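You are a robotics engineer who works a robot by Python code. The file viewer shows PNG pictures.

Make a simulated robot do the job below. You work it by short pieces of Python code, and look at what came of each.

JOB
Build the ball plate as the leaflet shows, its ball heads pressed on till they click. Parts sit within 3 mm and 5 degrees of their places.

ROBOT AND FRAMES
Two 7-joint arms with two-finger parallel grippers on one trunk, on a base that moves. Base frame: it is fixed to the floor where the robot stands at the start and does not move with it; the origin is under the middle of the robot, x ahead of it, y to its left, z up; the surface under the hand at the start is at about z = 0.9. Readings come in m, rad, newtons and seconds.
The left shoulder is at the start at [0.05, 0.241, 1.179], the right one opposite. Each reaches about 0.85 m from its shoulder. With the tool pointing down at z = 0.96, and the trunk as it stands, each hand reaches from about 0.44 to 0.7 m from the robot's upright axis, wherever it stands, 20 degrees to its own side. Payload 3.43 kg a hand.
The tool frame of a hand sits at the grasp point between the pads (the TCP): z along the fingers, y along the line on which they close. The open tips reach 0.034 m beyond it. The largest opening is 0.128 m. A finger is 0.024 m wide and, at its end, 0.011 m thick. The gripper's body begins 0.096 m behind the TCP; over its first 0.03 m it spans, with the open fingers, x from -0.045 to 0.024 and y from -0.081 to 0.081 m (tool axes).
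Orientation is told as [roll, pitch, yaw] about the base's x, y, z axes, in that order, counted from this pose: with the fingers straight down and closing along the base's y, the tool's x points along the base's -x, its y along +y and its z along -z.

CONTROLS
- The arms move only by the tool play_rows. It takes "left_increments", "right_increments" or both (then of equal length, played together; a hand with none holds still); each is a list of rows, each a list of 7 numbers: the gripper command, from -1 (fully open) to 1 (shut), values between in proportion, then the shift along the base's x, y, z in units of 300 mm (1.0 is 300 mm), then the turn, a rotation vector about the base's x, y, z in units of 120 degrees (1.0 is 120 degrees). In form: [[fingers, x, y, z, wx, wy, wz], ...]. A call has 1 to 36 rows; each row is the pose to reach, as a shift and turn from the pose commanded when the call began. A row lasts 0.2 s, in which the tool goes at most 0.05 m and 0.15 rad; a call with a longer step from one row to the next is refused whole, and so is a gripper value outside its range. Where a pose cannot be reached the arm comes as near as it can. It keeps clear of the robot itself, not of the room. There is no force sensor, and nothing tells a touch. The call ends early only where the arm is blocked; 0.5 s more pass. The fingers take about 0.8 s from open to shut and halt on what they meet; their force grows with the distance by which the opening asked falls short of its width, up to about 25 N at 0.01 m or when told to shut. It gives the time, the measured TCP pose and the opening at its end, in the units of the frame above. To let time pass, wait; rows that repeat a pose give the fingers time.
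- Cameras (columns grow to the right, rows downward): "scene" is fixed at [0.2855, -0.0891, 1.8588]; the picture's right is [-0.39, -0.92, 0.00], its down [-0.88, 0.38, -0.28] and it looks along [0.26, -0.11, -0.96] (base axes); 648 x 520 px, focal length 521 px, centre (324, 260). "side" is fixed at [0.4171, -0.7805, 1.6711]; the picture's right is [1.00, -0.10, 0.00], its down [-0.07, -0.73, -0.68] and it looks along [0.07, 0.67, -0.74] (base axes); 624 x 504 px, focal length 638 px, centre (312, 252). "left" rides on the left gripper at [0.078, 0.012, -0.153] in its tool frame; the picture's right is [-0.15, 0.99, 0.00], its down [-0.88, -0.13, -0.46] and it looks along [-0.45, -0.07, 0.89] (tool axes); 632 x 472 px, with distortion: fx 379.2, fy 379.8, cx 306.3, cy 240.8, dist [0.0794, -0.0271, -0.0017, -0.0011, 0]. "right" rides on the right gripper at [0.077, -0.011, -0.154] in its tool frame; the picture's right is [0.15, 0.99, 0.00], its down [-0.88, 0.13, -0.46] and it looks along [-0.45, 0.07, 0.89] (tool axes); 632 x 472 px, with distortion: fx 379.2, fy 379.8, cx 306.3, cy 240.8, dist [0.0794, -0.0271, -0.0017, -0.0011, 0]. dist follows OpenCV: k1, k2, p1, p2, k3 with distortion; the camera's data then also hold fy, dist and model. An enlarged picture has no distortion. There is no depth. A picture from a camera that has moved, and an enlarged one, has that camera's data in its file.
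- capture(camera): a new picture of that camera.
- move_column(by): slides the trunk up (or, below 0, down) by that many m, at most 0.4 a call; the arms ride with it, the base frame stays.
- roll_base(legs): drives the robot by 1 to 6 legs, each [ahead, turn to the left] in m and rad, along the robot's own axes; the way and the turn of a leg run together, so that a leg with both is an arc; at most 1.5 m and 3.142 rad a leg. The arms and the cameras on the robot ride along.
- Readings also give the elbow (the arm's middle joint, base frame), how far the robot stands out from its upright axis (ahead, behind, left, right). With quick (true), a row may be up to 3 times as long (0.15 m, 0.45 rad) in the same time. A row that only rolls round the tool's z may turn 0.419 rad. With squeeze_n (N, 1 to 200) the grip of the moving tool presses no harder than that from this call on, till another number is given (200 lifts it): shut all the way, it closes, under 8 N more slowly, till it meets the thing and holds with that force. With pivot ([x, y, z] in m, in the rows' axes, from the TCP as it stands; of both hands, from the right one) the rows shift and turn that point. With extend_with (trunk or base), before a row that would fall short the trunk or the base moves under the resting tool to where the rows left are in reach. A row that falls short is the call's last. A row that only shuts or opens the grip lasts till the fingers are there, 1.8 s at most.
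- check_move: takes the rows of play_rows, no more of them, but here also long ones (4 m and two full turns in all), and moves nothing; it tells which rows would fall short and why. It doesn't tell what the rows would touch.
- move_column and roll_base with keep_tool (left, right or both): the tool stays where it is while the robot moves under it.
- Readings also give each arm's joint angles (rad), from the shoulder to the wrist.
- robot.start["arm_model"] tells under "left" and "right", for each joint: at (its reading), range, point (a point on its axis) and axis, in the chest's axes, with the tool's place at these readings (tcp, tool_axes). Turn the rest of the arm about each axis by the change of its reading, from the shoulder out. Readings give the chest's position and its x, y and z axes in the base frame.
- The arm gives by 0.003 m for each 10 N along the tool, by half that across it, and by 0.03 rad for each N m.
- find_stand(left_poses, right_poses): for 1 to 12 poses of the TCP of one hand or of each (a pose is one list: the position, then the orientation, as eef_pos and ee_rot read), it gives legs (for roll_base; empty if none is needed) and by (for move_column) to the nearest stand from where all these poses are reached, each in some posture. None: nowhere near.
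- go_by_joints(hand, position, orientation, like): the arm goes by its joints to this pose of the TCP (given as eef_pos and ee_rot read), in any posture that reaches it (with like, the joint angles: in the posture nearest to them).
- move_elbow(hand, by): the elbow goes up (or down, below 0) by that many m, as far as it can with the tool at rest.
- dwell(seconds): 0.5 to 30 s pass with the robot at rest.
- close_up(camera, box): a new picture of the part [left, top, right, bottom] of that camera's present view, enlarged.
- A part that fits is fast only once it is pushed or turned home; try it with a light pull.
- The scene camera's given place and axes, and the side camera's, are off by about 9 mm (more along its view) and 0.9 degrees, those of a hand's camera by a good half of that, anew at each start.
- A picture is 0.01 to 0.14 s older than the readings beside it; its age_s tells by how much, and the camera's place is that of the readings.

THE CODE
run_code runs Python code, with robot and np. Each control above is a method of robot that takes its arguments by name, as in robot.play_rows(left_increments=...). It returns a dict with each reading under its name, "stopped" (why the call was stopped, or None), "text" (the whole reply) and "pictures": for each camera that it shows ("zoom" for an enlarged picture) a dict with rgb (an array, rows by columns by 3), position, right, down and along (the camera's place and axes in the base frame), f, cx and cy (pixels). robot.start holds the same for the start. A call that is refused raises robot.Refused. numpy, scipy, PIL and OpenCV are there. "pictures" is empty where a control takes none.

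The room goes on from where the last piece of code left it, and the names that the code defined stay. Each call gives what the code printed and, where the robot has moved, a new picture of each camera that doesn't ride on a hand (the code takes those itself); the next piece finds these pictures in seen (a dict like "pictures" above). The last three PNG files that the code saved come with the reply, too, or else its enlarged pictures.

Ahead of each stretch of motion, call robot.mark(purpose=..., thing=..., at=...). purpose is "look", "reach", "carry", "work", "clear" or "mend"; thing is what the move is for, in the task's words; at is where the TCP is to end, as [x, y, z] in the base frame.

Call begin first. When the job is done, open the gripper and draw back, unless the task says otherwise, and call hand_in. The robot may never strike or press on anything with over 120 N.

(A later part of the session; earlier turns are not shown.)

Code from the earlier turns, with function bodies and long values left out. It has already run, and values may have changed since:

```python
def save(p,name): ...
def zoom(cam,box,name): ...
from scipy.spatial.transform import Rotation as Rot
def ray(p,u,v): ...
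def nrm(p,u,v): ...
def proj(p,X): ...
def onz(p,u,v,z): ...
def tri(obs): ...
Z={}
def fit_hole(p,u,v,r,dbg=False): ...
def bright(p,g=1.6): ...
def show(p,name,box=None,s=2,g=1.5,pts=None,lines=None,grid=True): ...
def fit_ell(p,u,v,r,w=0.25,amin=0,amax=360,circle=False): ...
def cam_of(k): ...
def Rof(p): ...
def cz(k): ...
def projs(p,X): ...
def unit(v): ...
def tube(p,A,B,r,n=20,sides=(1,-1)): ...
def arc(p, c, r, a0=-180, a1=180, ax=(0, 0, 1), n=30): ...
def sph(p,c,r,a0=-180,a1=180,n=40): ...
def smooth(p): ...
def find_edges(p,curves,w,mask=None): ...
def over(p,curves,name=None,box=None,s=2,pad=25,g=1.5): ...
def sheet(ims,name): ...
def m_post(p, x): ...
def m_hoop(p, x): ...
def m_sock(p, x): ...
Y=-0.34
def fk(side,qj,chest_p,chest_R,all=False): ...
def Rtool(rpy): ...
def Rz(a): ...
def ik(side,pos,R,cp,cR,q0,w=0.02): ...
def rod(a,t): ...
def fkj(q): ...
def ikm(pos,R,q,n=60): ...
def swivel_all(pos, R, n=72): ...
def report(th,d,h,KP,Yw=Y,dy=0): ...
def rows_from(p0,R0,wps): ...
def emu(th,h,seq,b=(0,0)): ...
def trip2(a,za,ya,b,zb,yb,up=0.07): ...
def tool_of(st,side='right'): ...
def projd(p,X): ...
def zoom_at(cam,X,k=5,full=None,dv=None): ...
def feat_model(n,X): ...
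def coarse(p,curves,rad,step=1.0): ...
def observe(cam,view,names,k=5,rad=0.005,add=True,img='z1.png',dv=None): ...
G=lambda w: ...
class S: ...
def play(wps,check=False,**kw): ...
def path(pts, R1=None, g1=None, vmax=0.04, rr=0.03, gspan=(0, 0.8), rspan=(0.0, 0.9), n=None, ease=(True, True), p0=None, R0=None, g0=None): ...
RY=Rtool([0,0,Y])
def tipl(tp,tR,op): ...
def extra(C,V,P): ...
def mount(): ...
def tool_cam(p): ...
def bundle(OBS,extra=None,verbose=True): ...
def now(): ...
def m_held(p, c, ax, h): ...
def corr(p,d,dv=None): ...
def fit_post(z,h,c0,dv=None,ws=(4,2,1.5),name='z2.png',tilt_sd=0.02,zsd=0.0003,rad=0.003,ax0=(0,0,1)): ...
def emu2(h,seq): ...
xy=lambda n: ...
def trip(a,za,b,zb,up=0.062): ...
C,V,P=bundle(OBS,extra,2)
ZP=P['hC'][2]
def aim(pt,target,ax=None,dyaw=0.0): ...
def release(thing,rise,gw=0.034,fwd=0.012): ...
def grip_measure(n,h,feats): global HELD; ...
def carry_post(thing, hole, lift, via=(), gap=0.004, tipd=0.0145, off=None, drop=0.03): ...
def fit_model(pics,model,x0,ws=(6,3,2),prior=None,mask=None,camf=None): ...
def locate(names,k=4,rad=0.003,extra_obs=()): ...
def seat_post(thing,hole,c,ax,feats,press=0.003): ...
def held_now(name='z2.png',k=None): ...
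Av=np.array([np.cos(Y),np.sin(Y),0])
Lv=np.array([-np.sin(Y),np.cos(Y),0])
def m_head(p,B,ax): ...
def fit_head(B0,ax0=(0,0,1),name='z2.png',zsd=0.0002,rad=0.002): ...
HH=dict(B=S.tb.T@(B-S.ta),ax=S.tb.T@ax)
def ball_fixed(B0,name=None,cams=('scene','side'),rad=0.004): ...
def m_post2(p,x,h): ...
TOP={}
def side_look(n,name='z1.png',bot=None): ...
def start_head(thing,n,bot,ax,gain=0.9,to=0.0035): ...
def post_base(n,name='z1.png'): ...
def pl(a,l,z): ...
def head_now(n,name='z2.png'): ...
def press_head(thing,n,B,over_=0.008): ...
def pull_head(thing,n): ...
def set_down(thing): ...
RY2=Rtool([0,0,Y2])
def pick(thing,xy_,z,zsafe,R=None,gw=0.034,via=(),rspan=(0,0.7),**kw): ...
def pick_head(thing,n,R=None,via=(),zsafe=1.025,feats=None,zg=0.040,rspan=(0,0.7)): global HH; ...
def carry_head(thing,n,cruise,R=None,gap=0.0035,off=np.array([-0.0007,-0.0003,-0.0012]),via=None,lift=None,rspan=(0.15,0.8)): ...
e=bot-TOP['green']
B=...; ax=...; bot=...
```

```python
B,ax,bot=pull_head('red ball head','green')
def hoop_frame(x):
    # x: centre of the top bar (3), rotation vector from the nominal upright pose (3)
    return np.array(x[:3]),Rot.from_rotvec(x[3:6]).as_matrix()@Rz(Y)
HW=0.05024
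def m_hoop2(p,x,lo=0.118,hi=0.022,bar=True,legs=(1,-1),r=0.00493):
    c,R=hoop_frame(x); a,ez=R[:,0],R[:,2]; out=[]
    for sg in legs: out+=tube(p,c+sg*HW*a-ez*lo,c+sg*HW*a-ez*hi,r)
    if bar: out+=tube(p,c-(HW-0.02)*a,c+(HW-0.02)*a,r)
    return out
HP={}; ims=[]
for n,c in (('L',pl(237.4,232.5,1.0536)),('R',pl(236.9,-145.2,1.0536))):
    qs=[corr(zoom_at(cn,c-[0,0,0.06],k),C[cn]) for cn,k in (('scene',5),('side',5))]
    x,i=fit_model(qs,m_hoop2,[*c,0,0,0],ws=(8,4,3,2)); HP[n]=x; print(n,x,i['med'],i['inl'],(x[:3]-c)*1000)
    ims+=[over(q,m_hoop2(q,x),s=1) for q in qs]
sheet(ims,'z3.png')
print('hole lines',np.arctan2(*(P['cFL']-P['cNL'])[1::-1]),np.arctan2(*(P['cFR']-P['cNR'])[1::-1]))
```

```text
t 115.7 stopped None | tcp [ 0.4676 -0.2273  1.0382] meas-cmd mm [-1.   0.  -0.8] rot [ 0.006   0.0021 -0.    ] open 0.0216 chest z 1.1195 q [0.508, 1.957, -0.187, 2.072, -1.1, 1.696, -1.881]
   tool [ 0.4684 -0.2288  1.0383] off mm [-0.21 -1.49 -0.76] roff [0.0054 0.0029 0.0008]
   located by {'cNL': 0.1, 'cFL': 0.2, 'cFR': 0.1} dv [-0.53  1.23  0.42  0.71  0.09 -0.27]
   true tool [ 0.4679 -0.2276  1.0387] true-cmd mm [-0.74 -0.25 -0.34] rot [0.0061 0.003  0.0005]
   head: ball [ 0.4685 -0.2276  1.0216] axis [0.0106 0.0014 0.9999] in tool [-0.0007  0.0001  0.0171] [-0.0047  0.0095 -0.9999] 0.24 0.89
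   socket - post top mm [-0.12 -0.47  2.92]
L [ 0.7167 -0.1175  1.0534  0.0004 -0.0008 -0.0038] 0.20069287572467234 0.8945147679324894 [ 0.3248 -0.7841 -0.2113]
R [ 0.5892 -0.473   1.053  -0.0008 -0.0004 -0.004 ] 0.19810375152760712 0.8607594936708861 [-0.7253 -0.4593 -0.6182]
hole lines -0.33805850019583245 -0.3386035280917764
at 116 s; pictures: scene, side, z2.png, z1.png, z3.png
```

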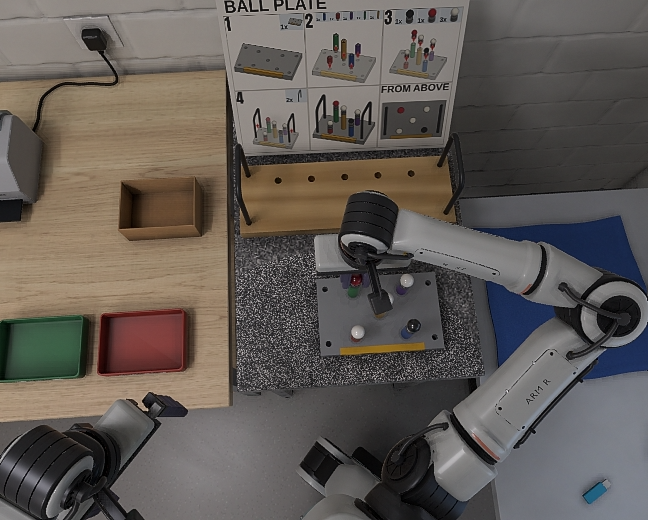

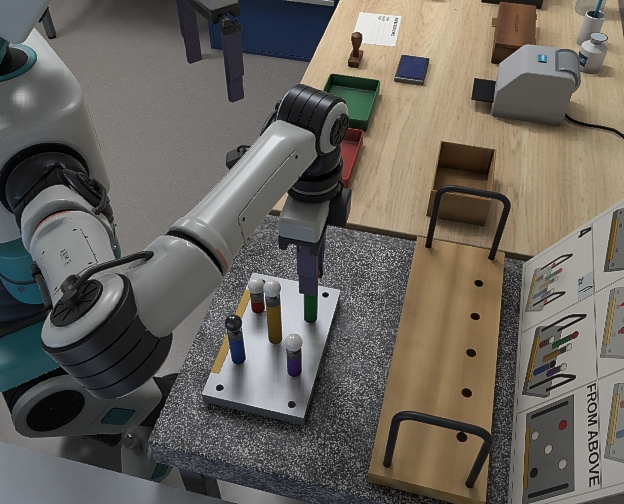

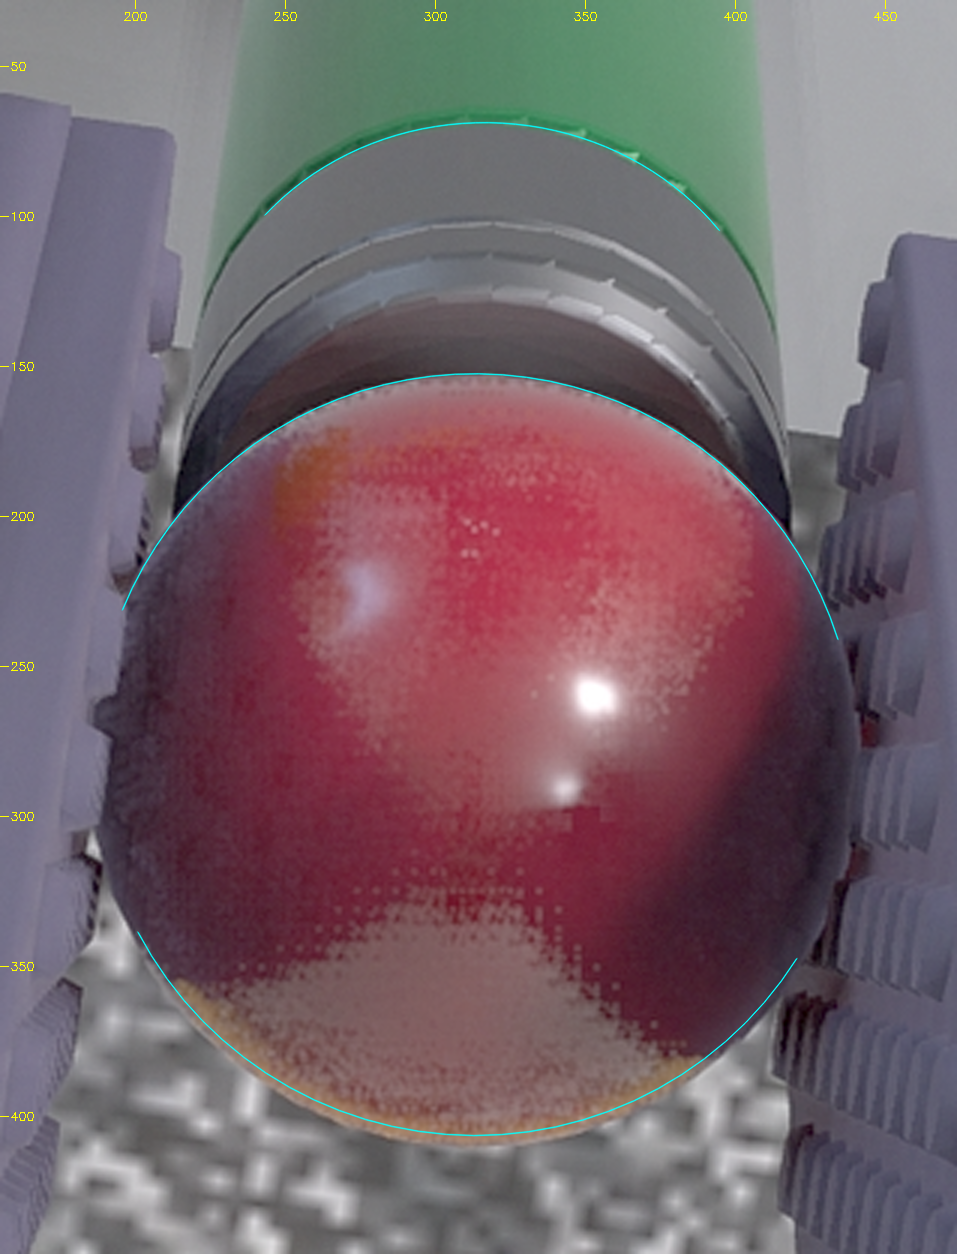

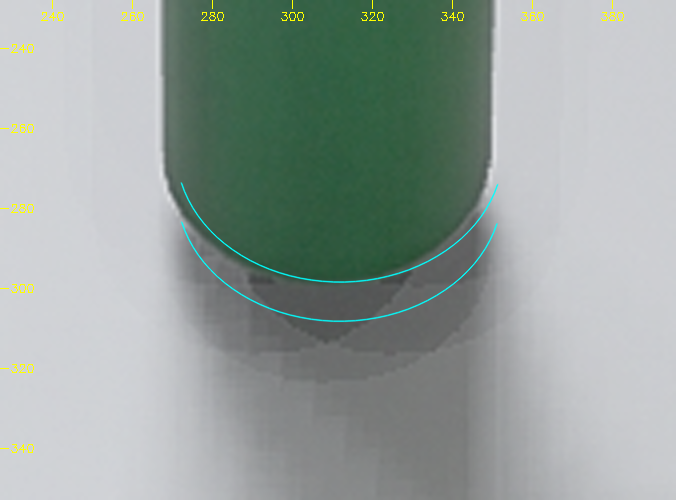

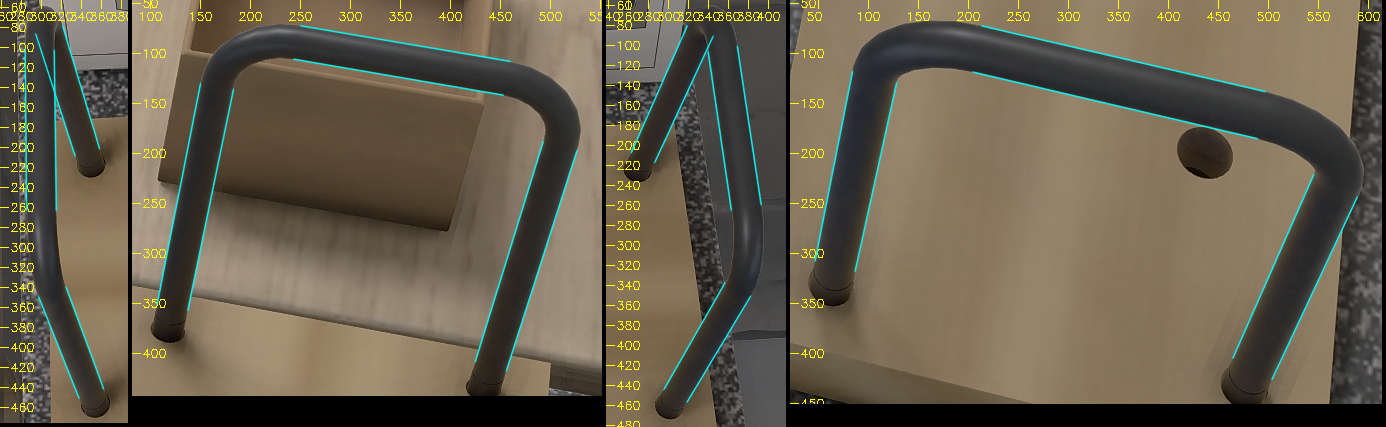

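```python
set_down('red ball head')
st=release('red ball head',0.046,gw=0.035,fwd=0.015)
RH=Rtool([0,0,Y-0.004])
c=HP['L'][:3]
st=pick('left hoop',c[:2],c[2]+0.008,1.096,R=RH,gw=0.028,via=[np.r_[c[:2],1.102]-Av*0.075-Lv*0.004]); f=now(); save(f,'r.png')
```

```text
t 116.4 stopped None | tcp [ 0.468  -0.2277  1.0351] meas-cmd mm [-0.6 -0.4  2.1] rot [ 0.0057  0.0012 -0.    ] open 0.0216 chest z 1.1197 q [0.515, 1.953, -0.204, 2.079, -1.108, 1.688, -1.881]
t 117.9 stopped None | tcp [ 0.4816 -0.2327  1.0765] meas-cmd mm [-1.1 -0.4 -2.5] rot [ 0.0007  0.005  -0.001 ] open 0.0354 chest z 1.1199 q [0.382, 2.0, -0.016, 1.944, -1.045, 1.768, -1.941]
t 121.0 stopped None | tcp [ 0.7146 -0.1191  1.0609] meas-cmd mm [-2.1 -1.3 -1. ] rot [ 0.0015 -0.0048  0.002 ] open 0.009 chest z 1.1195 q [-0.911, 2.52, 0.621, 0.75, -0.852, 1.635, -2.384]
   tool [ 0.7135 -0.1185  1.0616] off mm [-3.14 -0.76 -0.31] roff [ 0.0006 -0.0027  0.0038]
at 121 s; pictures: scene, side, r.png
```

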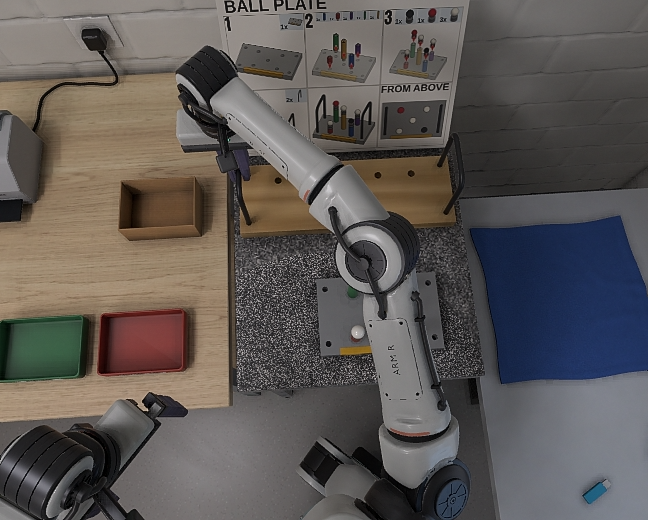

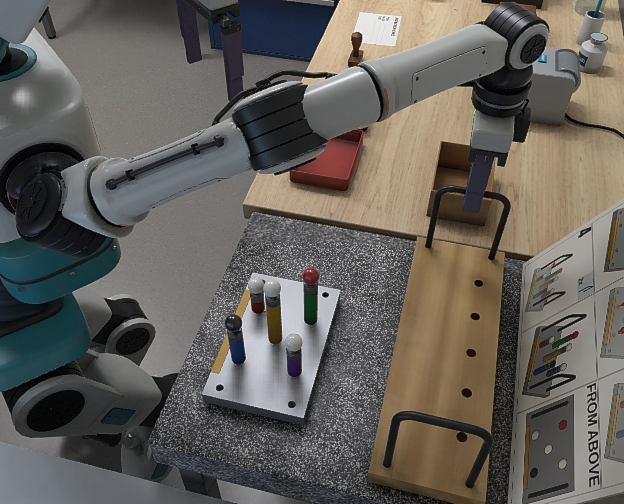

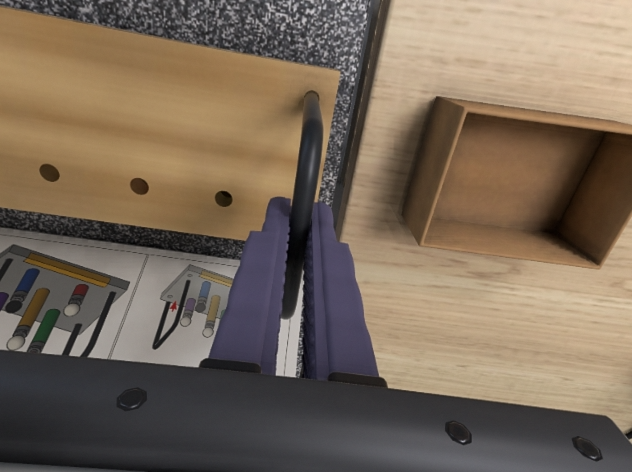

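```python
S.dv=np.zeros(6); S.ta,S.tb=S.a,S.b
def hoop_views(x,cams=('side',)):
    c=np.array(x[:3]); R=hoop_frame(x)[1]
    qs=[corr(zoom_at(cn,c-[0,0,0.068],4.6),C[cn]) for cn in cams]
    qh=corr(zoom_at('right',c-R[:,0]*0.042-[0,0,0.03],3.2,S.full,S.dv),C['right'],S.dv)
    return qs,qh
def fit_hoop(x0,cams=('side',),name='z1.png',lo=0.118,hand=True,ws=(10,6,3,2)):
    qs,qh=hoop_views(x0,cams); qh['hand']=True
    def md(p,x):
        c,R=hoop_frame(x); a,ez=R[:,0],R[:,2]
        if p.get('hand'):
            return tube(p,c-HW*a-ez*lo,c-HW*a-ez*0.03,0.00493,n=25)+tube(p,c-(HW-0.02)*a,c-0.008*a,0.00493,n=20)
        out=m_hoop2(p,x,lo=lo,bar=False)
        return out+tube(p,c-(HW-0.019)*a,c-0.019*a,0.00493,n=6)+tube(p,c+0.019*a,c+(HW-0.019)*a,0.00493,n=6)
    pics=qs+([qh] if hand else [])
    x,i=fit_model(pics,md,x0,ws=ws,prior=lambda x:np.r_[(x[:3]-x0[:3])/0.003,(x[3:]-x0[3:])/0.02])
    if name: sheet([over(q,md(q,x),s=2 if q.get('hand') else 1.7,g=1.8) for q in pics],name)
    print('   hoop',x,round(i['med'],2),round(i['inl'],2),i['n'],'sd',i['sd']); return x
x=fit_hoop(HP['L'],hand=False,name=None)
cH,RHo=hoop_frame(HP['L']); HO_=dict(c=S.tb.T@(cH-np.r_[0.7141,-0.1186,1.0613]),R=S.tb.T@RHo); print(HO_)
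mid=(P['cFL']+P['cNL'])/2
def carry_hoop(thing,mid,dz,lift=0.032,via=(),off=np.array([-0.0008,0.0002,0])):
    Rt=Rz(0.0017)@Rz(Y)@HO_['R'].T; Rt=Rot.from_matrix(Rt).as_matrix()
    tgt=np.r_[mid[:2],1.0534+dz]-Rt@HO_['c']; cm=tgt-off
    w=path([S.p+[0,0,lift+0.006],*via,cm+[0,0,0.012],cm],Rt,vmax=0.04,rr=[0.016]+[0.04]*len(via)+[0.02],rspan=(0.15,0.8))
    t=play(w+[(1,cm-[0,0,0.035],Rt)],check=True); print(t,len(w)); return w,tgt,t
w,tgt,t=carry_hoop('left hoop',mid,0.021)
print(np.array([a[1] for a in w]), Rot.from_matrix(w[-1][2]@RY.T).as_rotvec())
```

```text
hoop [ 0.7168 -0.1175  1.0526 -0.0021  0.0016 -0.0022] 0.25 0.9 104 sd [0.0003 0.0006 0.0005 0.0067 0.0033 0.0028]
{'c': array([-0.002 ,  0.0019,  0.0079]), 'R': array([[-1.    , -0.0037, -0.0017],
       [-0.0037,  1.    ,  0.0008],
       [ 0.0017,  0.0008, -1.    ]])}
every row is in reach 12
[[ 0.7167 -0.1178  1.0704]
 [ 0.7164 -0.1178  1.0877]
 [ 0.6978 -0.1213  1.0995]
 [ 0.6667 -0.127   1.0989]
 [ 0.6311 -0.1336  1.0981]
 [ 0.5931 -0.1406  1.0974]
 [ 0.5552 -0.1476  1.0966]
 [ 0.5196 -0.1542  1.0958]
 [ 0.4884 -0.16    1.0952]
 [ 0.4637 -0.1646  1.0947]
 [ 0.4476 -0.1675  1.0901]
 [ 0.4449 -0.168   1.0823]] [ 0.0002 -0.0019  0.0054]
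at 121 s; pictures: scene, side, 837_zoom.png, 838_zoom.png
```

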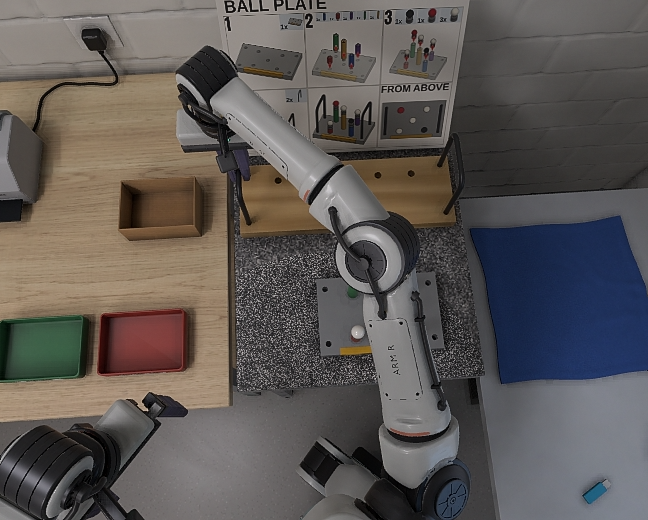

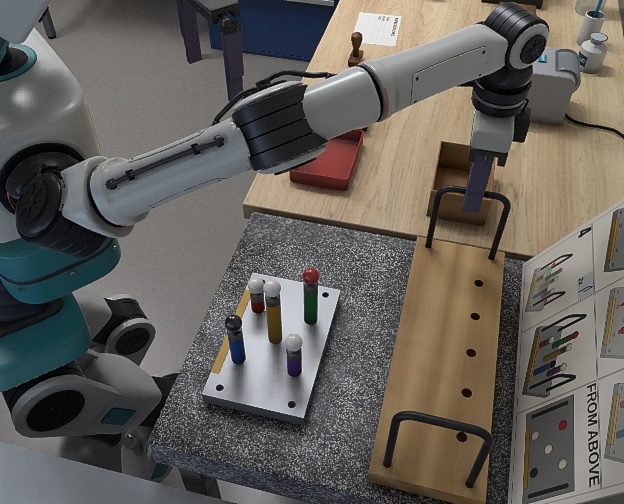

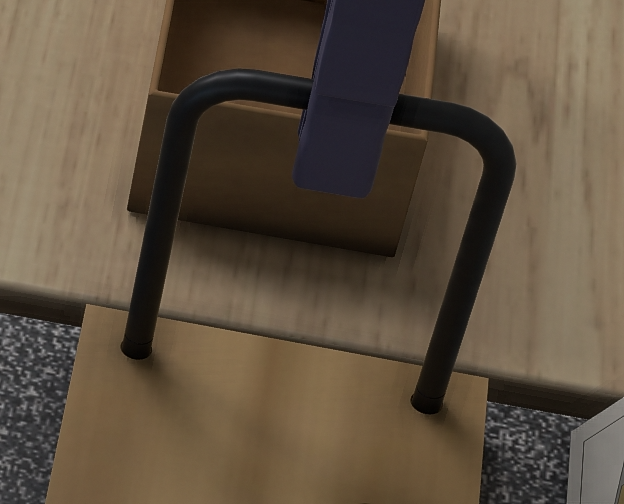

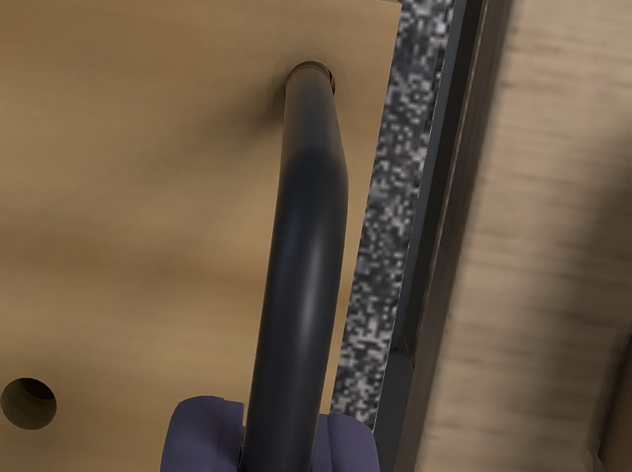

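```python
HO_['c'][1]=0.0
def carry_hoop(thing,mid,dz,lift=0.026,via=(),off=np.array([-0.0008,0.0002,0])):
    Rt=Rz(0.0017)@Rz(Y)@HO_['R'].T
    tgt=np.r_[mid[:2],1.0534+dz]-Rt@HO_['c']; cm=tgt-off
    up=S.p+[0,0,lift]
    w=path([up],n=3,ease=(True,False))+path([up+[0,0,0.009],*via,cm+[0,0,0.012],cm],Rt,p0=up,vmax=0.04,rr=[0.008]+[0.04]*len(via)+[0.02],rspan=(0.1,0.8))
    t=play(w+[(1,cm-[0,0,0.035],Rt)],check=True)
    if 'every' not in t: print(t); return
    robot.mark(purpose='carry',thing=thing,at=tgt.tolist()); return play(w)
st=carry_hoop('left hoop',mid,0.021); f=now(); save(f,'r.png')
locate(['cNR','cFR','cNL','Bred'])
def hoop_guess():
    c=S.ta+S.tb@HO_['c']; return np.r_[c,Rot.from_matrix(S.tb@HO_['R']@Rz(-Y)).as_rotvec()]
x=fit_hoop(hoop_guess())
```

```text
t 124.3 stopped None | tcp [ 0.4446 -0.1653  1.0815] meas-cmd mm [-0.9  0.9 -0.8] rot [0.001  0.0025 0.0026] open 0.009 chest z 1.1196 q [0.028, 1.93, 0.485, 2.07, -0.991, 1.808, -1.634]
   tool [ 0.4454 -0.1649  1.0829] off mm [-0.13  1.36  0.58] roff [0.0004 0.0042 0.0044]
   located by {'cNR': 1.2, 'cFR': 1.0, 'cNL': 33.4, 'Bred': 0.8} dv [-1.31 -0.18  0.39  2.27 -1.06 -1.32]
   true tool [ 0.4441 -0.165   1.0833] true-cmd mm [-1.44  1.18  0.97] rot [0.0027 0.0031 0.0031]
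   hoop [ 0.4452 -0.1655  1.0742 -0.003   0.0068  0.0075] 0.21 0.98 183 sd [0.     0.     0.0001 0.0005 0.0006 0.0012]
at 124 s; pictures: scene, side, r.png, z1.png
```

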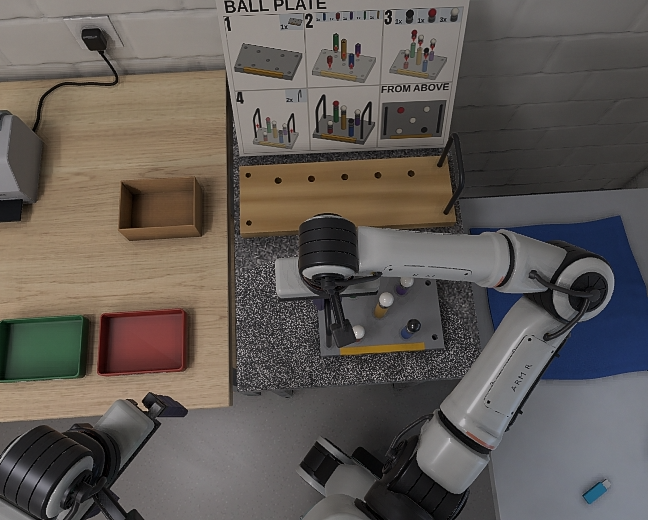

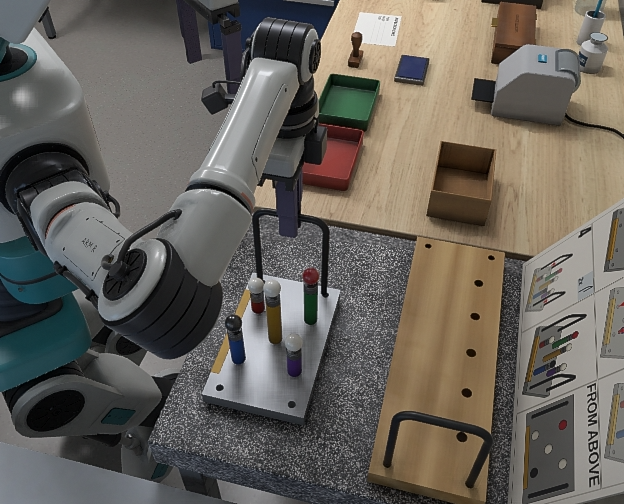

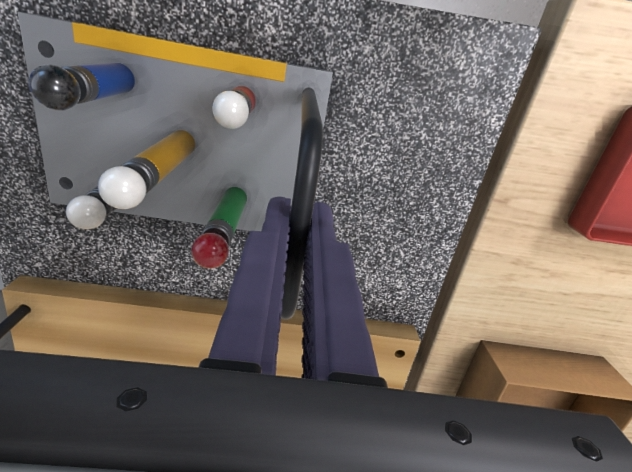

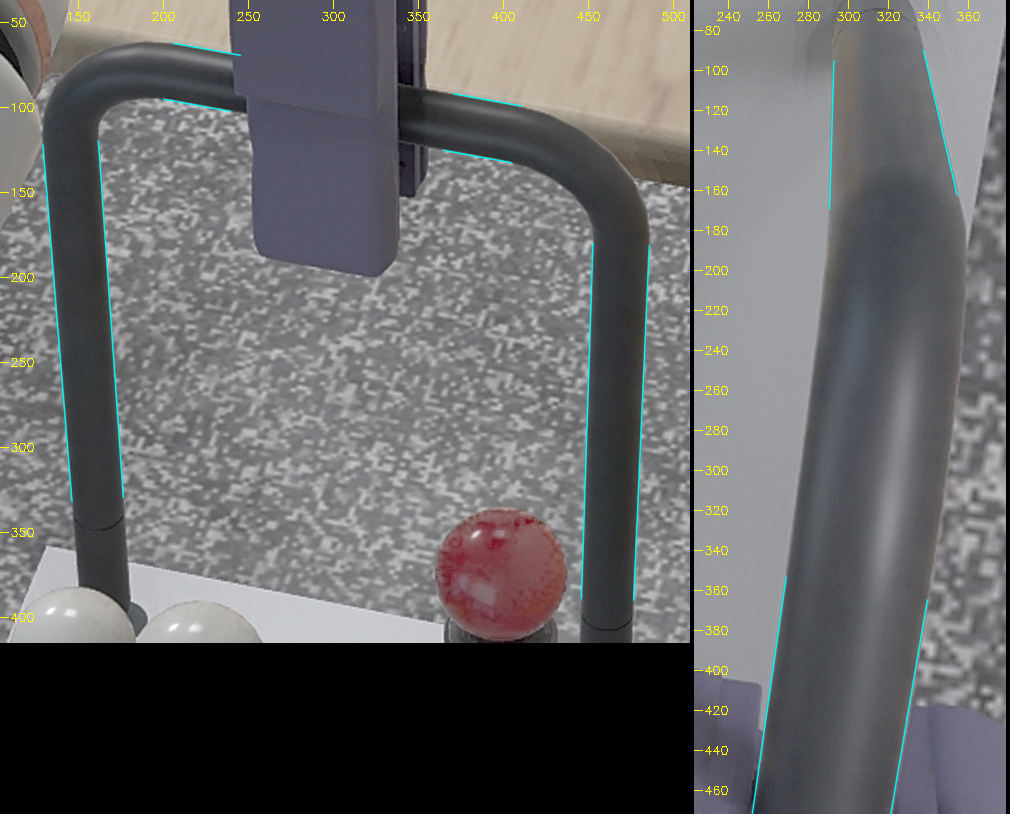

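```python
locate(['cNR','cFR','Bred'])
x=fit_hoop(x,name=None,ws=(3,2),lo=0.135)
def tips(x,L): 
    c,R=hoop_frame(x); return c-HW*R[:,0]-R[:,2]*L,c+HW*R[:,0]-R[:,2]*L
def tip_views(x,L,hn,hf,name='z1.png',cam='side'):
    tn,tf=tips(x,L); ims=[]
    q=corr(zoom_at(cam,P[hf],6),C[cam]); ims.append(over(q,arc(q,P[hf],0.00535)+arc(q,tf,0.00493,-90,90),s=5,g=1.8,pad=30))
    q=corr(zoom_at(cam,P[hn],6),C[cam]); ims.append(over(q,arc(q,P[hn],0.00535)+arc(q,tn,0.00493,-90,90),s=5,g=1.8,pad=30))
    q=corr(zoom_at('right',P[hn],6,S.full,S.dv),C['right'],S.dv); ims.append(over(q,arc(q,P[hn],0.00535,-120,120)+arc(q,tn,0.00493,-90,90),s=3.5,g=1.5,pad=25))
    sheet(ims,name)
    print('near tip - hole mm',np.round((tn-P[hn])*1000,2),'far',np.round((tf-P[hf])*1000,2))
tip_views(x,0.148,'cNL','cFL')
q=corr(zoom_at('side',P['cFL'],6),C['side']); show(q,'z2.png',[240,140,400,320],s=5,g=2.0)
```

```text
located by {'cNR': 0.3, 'cFR': 0.2, 'Bred': 0.1} dv [-1.18 -0.15 -0.45  0.31 -0.32 -1.28]
   true tool [ 0.4442 -0.165   1.0825] true-cmd mm [-1.31  1.21  0.14] rot [0.0007 0.0038 0.0031]
   hoop [ 0.4452 -0.1654  1.0742 -0.0054  0.0065  0.0072] 0.26 0.97 180 sd [0.     0.     0.0001 0.0005 0.0006 0.0011]
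near tip - hole mm [-2.56  0.22  5.92] far [-2.39  0.72  5.49]
at 124 s; pictures: z1.png, z2.png
```

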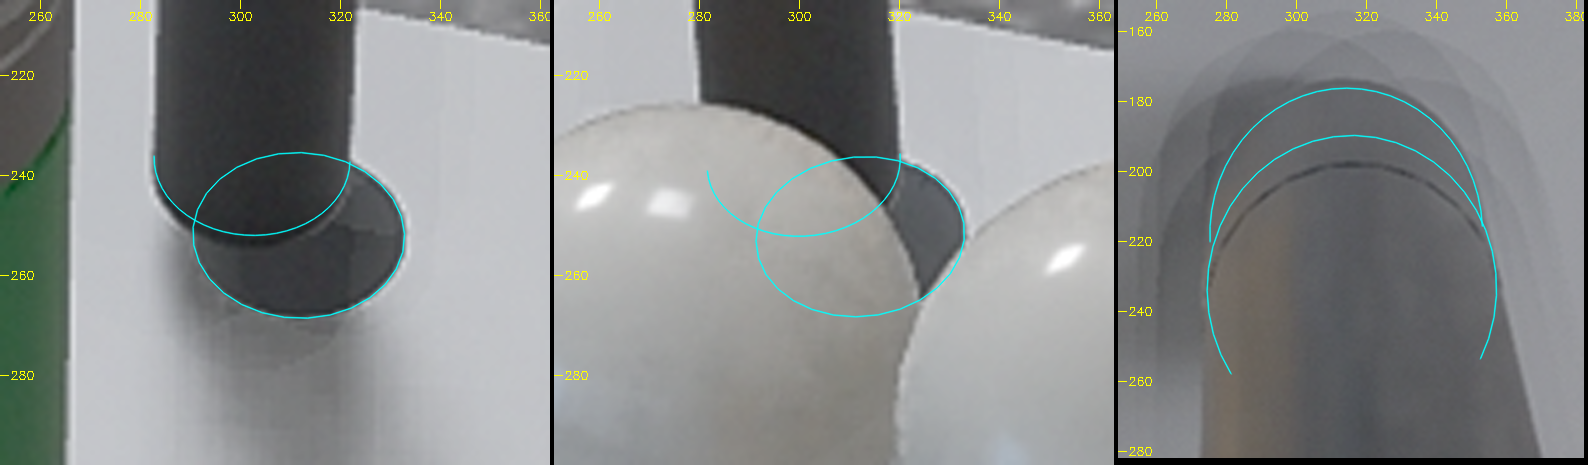

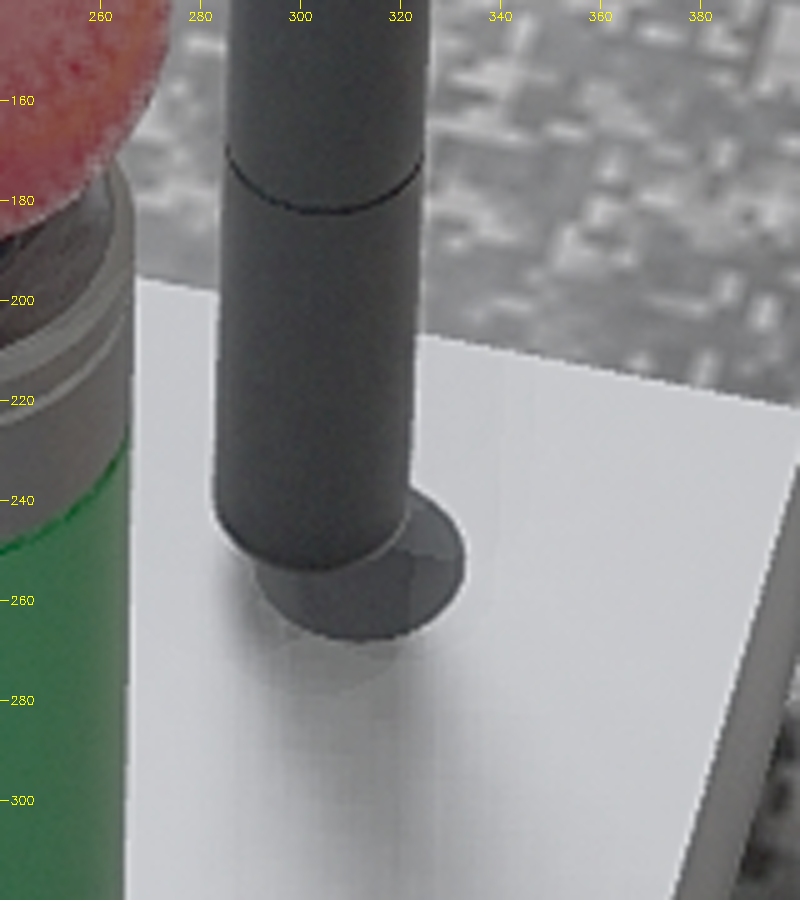

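```python
LH=0.149
def hoop_aim(x,mid,dz,gain=1.0,rgain=1.0):
    c,R=hoop_frame(x); tm=c-R[:,2]*LH
    Q=Rot.from_rotvec(rgain*Rot.from_matrix(Rz(-0.3383)@R.T).as_rotvec()).as_matrix()
    tg=np.r_[tm[:2]+gain*(mid[:2]-tm[:2]),ZP+dz]
    return S.p+tg+Q@(S.ta-tm)-S.ta,Q@S.R
p1,R1_=hoop_aim(x,mid,0.0032,gain=0.85,rgain=0.7)
robot.mark(purpose='carry',thing='left hoop',at=p1.tolist())
st=play(path([p1],R1_,n=2)); now(); locate(['cNR','cFR','Bred'])
HO_=HO_
x=fit_hoop(hoop_guess(),name=None,lo=0.135); tip_views(x,LH,'cNL','cFL')
```

```text
t 125.1 stopped None | tcp [ 0.4463 -0.1669  1.0812] meas-cmd mm [-0.6  0.3  0.4] rot [-0.0021  0.0058 -0.0035] open 0.009 chest z 1.1196 q [0.03, 1.923, 0.478, 2.07, -1.002, 1.81, -1.628]
   tool [ 0.4471 -0.1673  1.0807] off mm [ 0.15 -0.09 -0.15] roff [-0.001   0.0074  0.0002]
   located by {'cNR': 0.3, 'cFR': 0.5, 'Bred': 0.2} dv [-0.91  0.47 -0.18 -0.76 -0.55 -0.94]
   true tool [ 0.4462 -0.1668  1.0805] true-cmd mm [-0.76  0.38 -0.33] rot [-0.0018  0.0068 -0.0007]
   hoop [ 0.4472 -0.1672  1.0718 -0.0036  0.0052  0.0009] 0.3 0.96 181 sd [0.     0.     0.0001 0.0005 0.0006 0.0012]
near tip - hole mm [-0.23 -1.01  2.53] far [-0.27 -1.11  2.17]
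at 125 s; pictures: scene, side, z1.png
```

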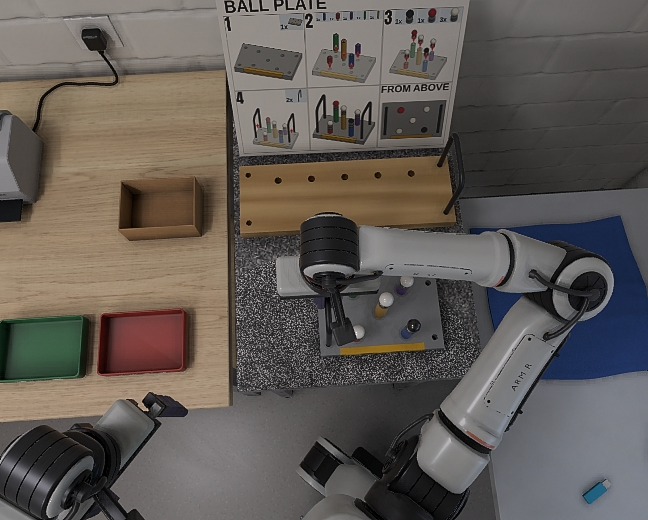

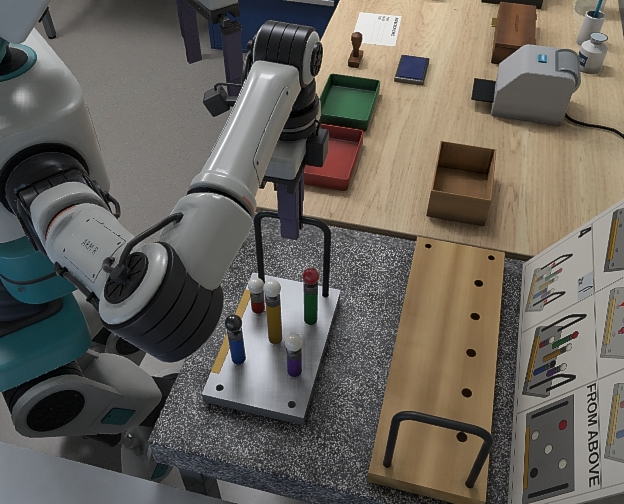

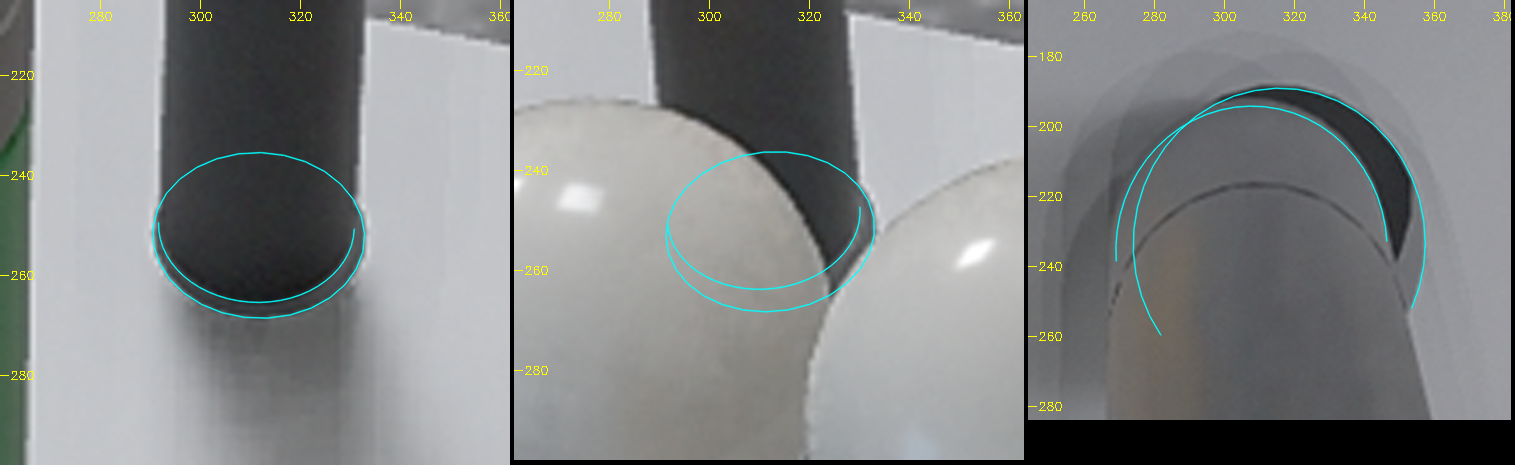

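```python
p1=S.p+[0.0003,0.0010,-0.0003]; p2=p1-[0,0,0.006]
robot.mark(purpose='carry',thing='left hoop',at=p2.tolist())
st=play([(1,p1,S.R),(1,(p1+p2)/2,S.R),(1,p2,S.R)]); now(); locate(['cNR','cFR','Bred'])
x=fit_hoop(hoop_guess(),name=None,lo=0.135); tip_views(x,LH,'cNL','cFL')
```

```text
t 126.0 stopped None | tcp [ 0.4453 -0.1656  1.0744] meas-cmd mm [-1.9  0.6 -0.1] rot [ 0.0051  0.0022 -0.0014] open 0.009 chest z 1.1196 q [0.035, 1.904, 0.471, 2.087, -1.016, 1.801, -1.62]
   tool [ 0.4466 -0.1665  1.0732] off mm [-0.66 -0.28 -1.27] roff [ 0.0043  0.0028 -0.001 ]
   located by {'cNR': 0.3, 'cFR': 0.5, 'Bred': 0.1} dv [-0.8   0.55  1.19 -0.46 -0.1   0.44]
   true tool [ 0.4458 -0.1659  1.0744] true-cmd mm [-1.46  0.27 -0.09] rot [ 0.0038  0.0027 -0.0006]
   hoop [ 0.4468 -0.1662  1.0661 -0.0007  0.0022  0.0009] 0.23 0.96 180 sd [0.     0.     0.0001 0.0004 0.0006 0.0012]
near tip - hole mm [-0.21  0.38 -3.35] far [-0.25  0.29 -3.53]
at 126 s; pictures: scene, side, z1.png
```

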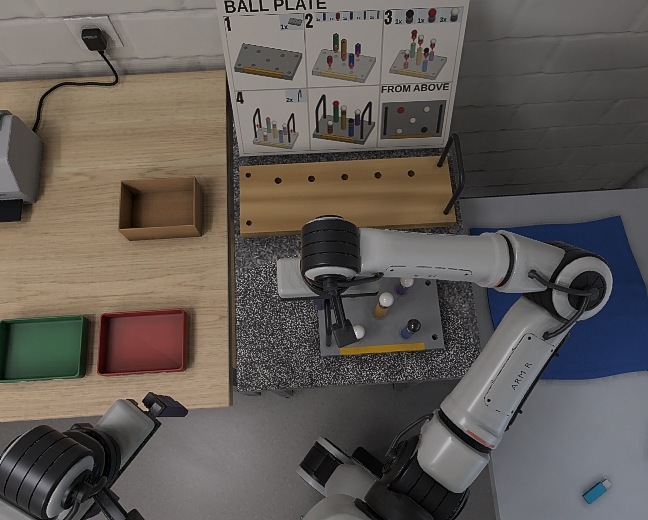

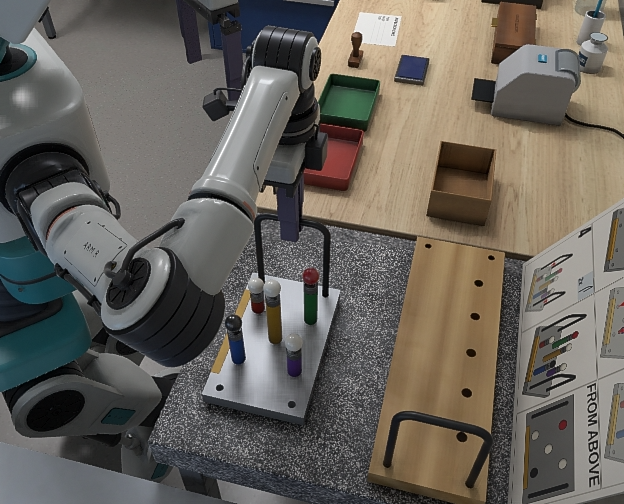

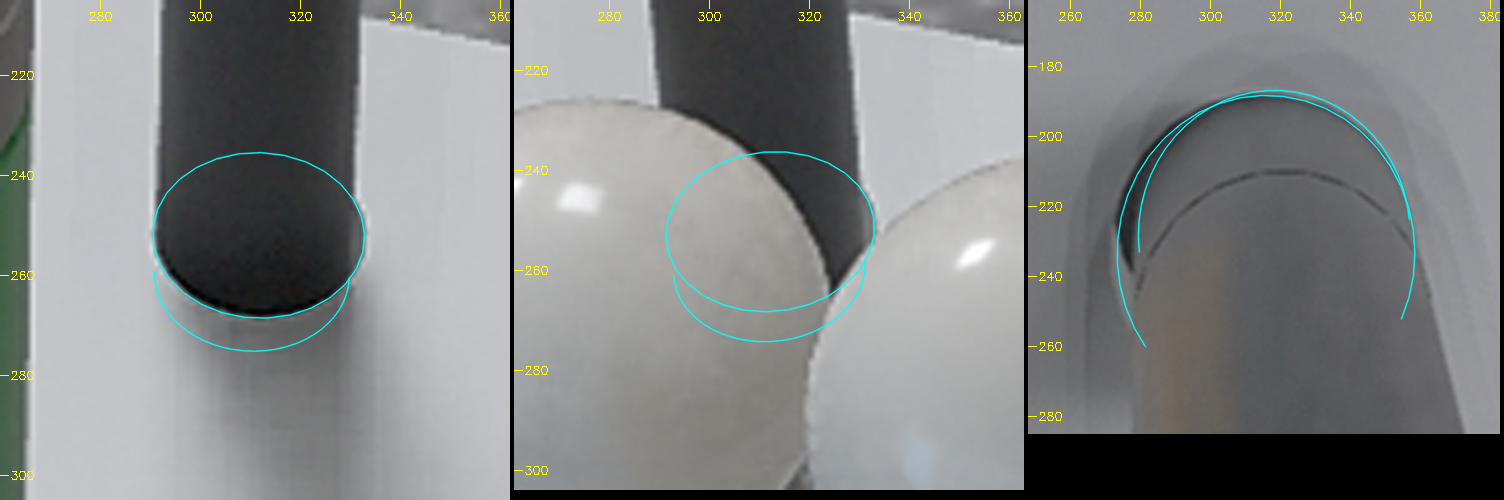

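```python
p2=S.p+[0.0002,-0.0001,-0.018]
robot.mark(purpose='work',thing='left hoop',at=(p2+[0,0,0.003]).tolist())
st=play(path([p2],n=5)); now(); locate(['cNR','cFR','Bred'])
x=fit_hoop(hoop_guess(),name='z2.png',lo=0.118); tip_views(x,LH,'cNL','cFL')
```

```text
t 127.0 stopped None | tcp [ 0.4462 -0.1653  1.0625] meas-cmd mm [-1.2  1.   6. ] rot [ 0.0063 -0.0004 -0.0014] open 0.009 chest z 1.1178 q [0.035, 1.874, 0.45, 2.115, -1.049, 1.787, -1.609]
   tool [ 0.446  -0.1665  1.0619] off mm [-1.47 -0.18  5.38] roff [ 0.0076  0.0003 -0.0012]
   located by {'cNR': 0.1, 'cFR': 0.3, 'Bred': 0.3} dv [-0.24  0.97  0.63 -1.4  -0.85  0.26]
   true tool [ 0.4457 -0.1655  1.0625] true-cmd mm [-1.71  0.78  6.01] rot [ 0.0062 -0.0006 -0.0009]
   hoop [ 0.4468 -0.1658  1.0542 -0.004   0.0001  0.0006] 0.21 0.98 178 sd [0.0001 0.     0.0001 0.0005 0.0007 0.0012]
near tip - hole mm [  0.11   0.33 -15.37] far [  0.06   0.2  -15.25]
at 127 s; pictures: scene, side, z2.png, z1.png
```

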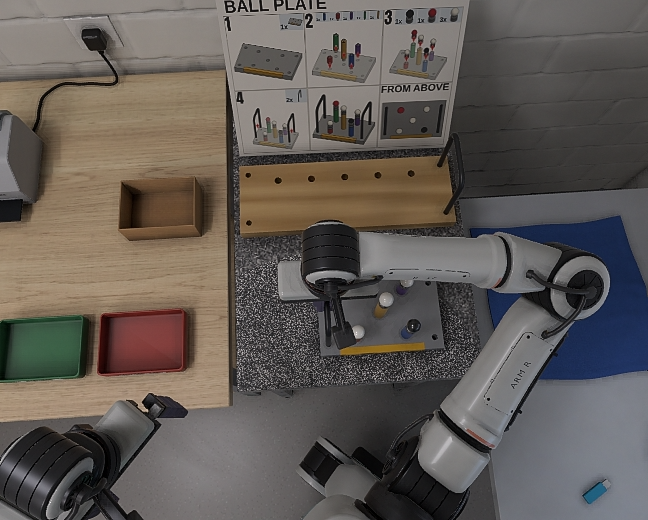

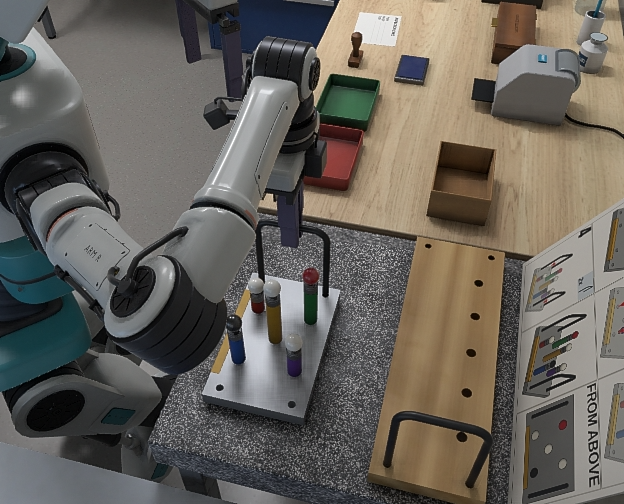

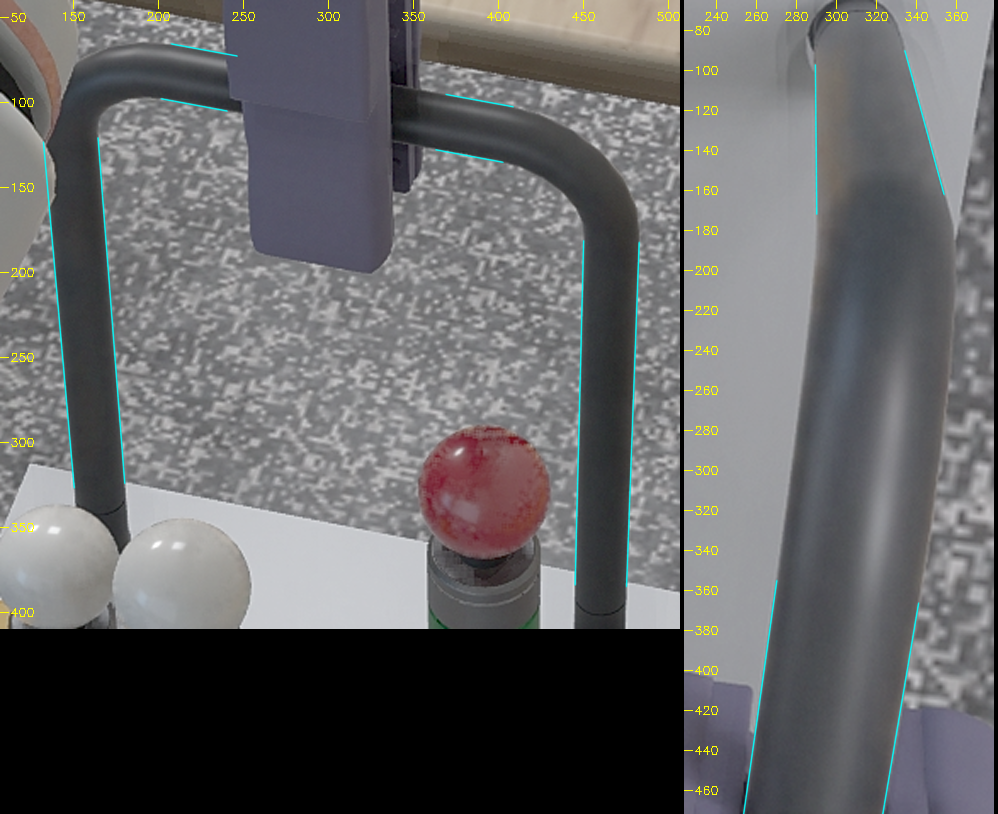

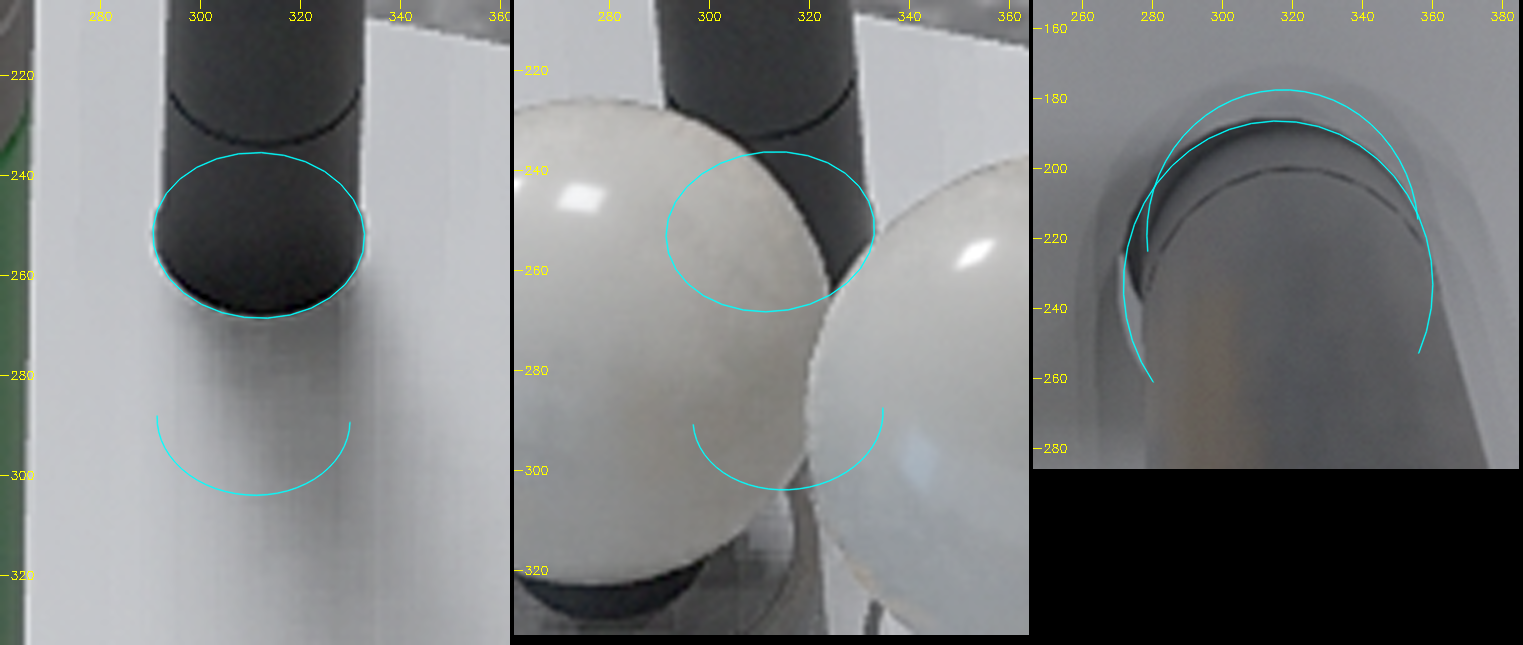

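```python
ims=[]
for cam,n in (('scene','cNR'),('right','cNR'),('right','cFR')):
    z=zoom_at(cam,P[n],6,*( (S.full,S.dv) if cam=='right' else ())); q=corr(z,C[cam],S.dv if cam=='right' else None)
    L=[projs(q,arc(q,P[n],0.00535)[0])]; box=[*(L[0].min(0)-12),*(L[0].max(0)+12)]
    ims.append(show(q,None,box,s=7,g=2.4,grid=False))
    if cam=='scene':
        ims.append(show(q,None,box,s=7,g=2.4,grid=False,lines=[projs(q,arc(q,P[n]-[0,0,d],0.00535,120,240)[0]) for d in (0.012,0.016,0.020)]))
sheet(ims,'z1.png')
q=corr(Z['r_f2'],C['right'],V['right0']); L=projs(q,arc(q,P['hFL'],0.0063)[0]); box=[*(L.min(0)-12),*(L.max(0)+12)]
a=show(q,None,box,s=7,g=2.2,grid=False,lines=[projs(q,arc(q,P['hFL']-[0,0,d],0.0063,120,240)[0]) for d in (0.012,0.016,0.020)])
q=corr(Z['sc_fL'],C['scene']); L=projs(q,arc(q,P['cNL'],0.0054)[0]); box=[*(L.min(0)-12),*(L.max(0)+12)]
b=show(q,None,box,s=10,g=2.4,grid=False,lines=[projs(q,arc(q,P['cNL']-[0,0,d],0.00535,120,240)[0]) for d in (0.012,0.016,0.020)])
q=corr(Z['sc_fR'],C['scene']); L=projs(q,arc(q,P['cFR'],0.0054)[0]); box=[*(L.min(0)-12),*(L.max(0)+12)]
c_=show(q,None,box,s=10,g=2.4,grid=False,lines=[projs(q,arc(q,P['cFR']-[0,0,d],0.00535,120,240)[0]) for d in (0.012,0.016,0.020)])
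sheet([a,b,c_],'z2.png')
```

```text
at 127 s; pictures: z2.png
```

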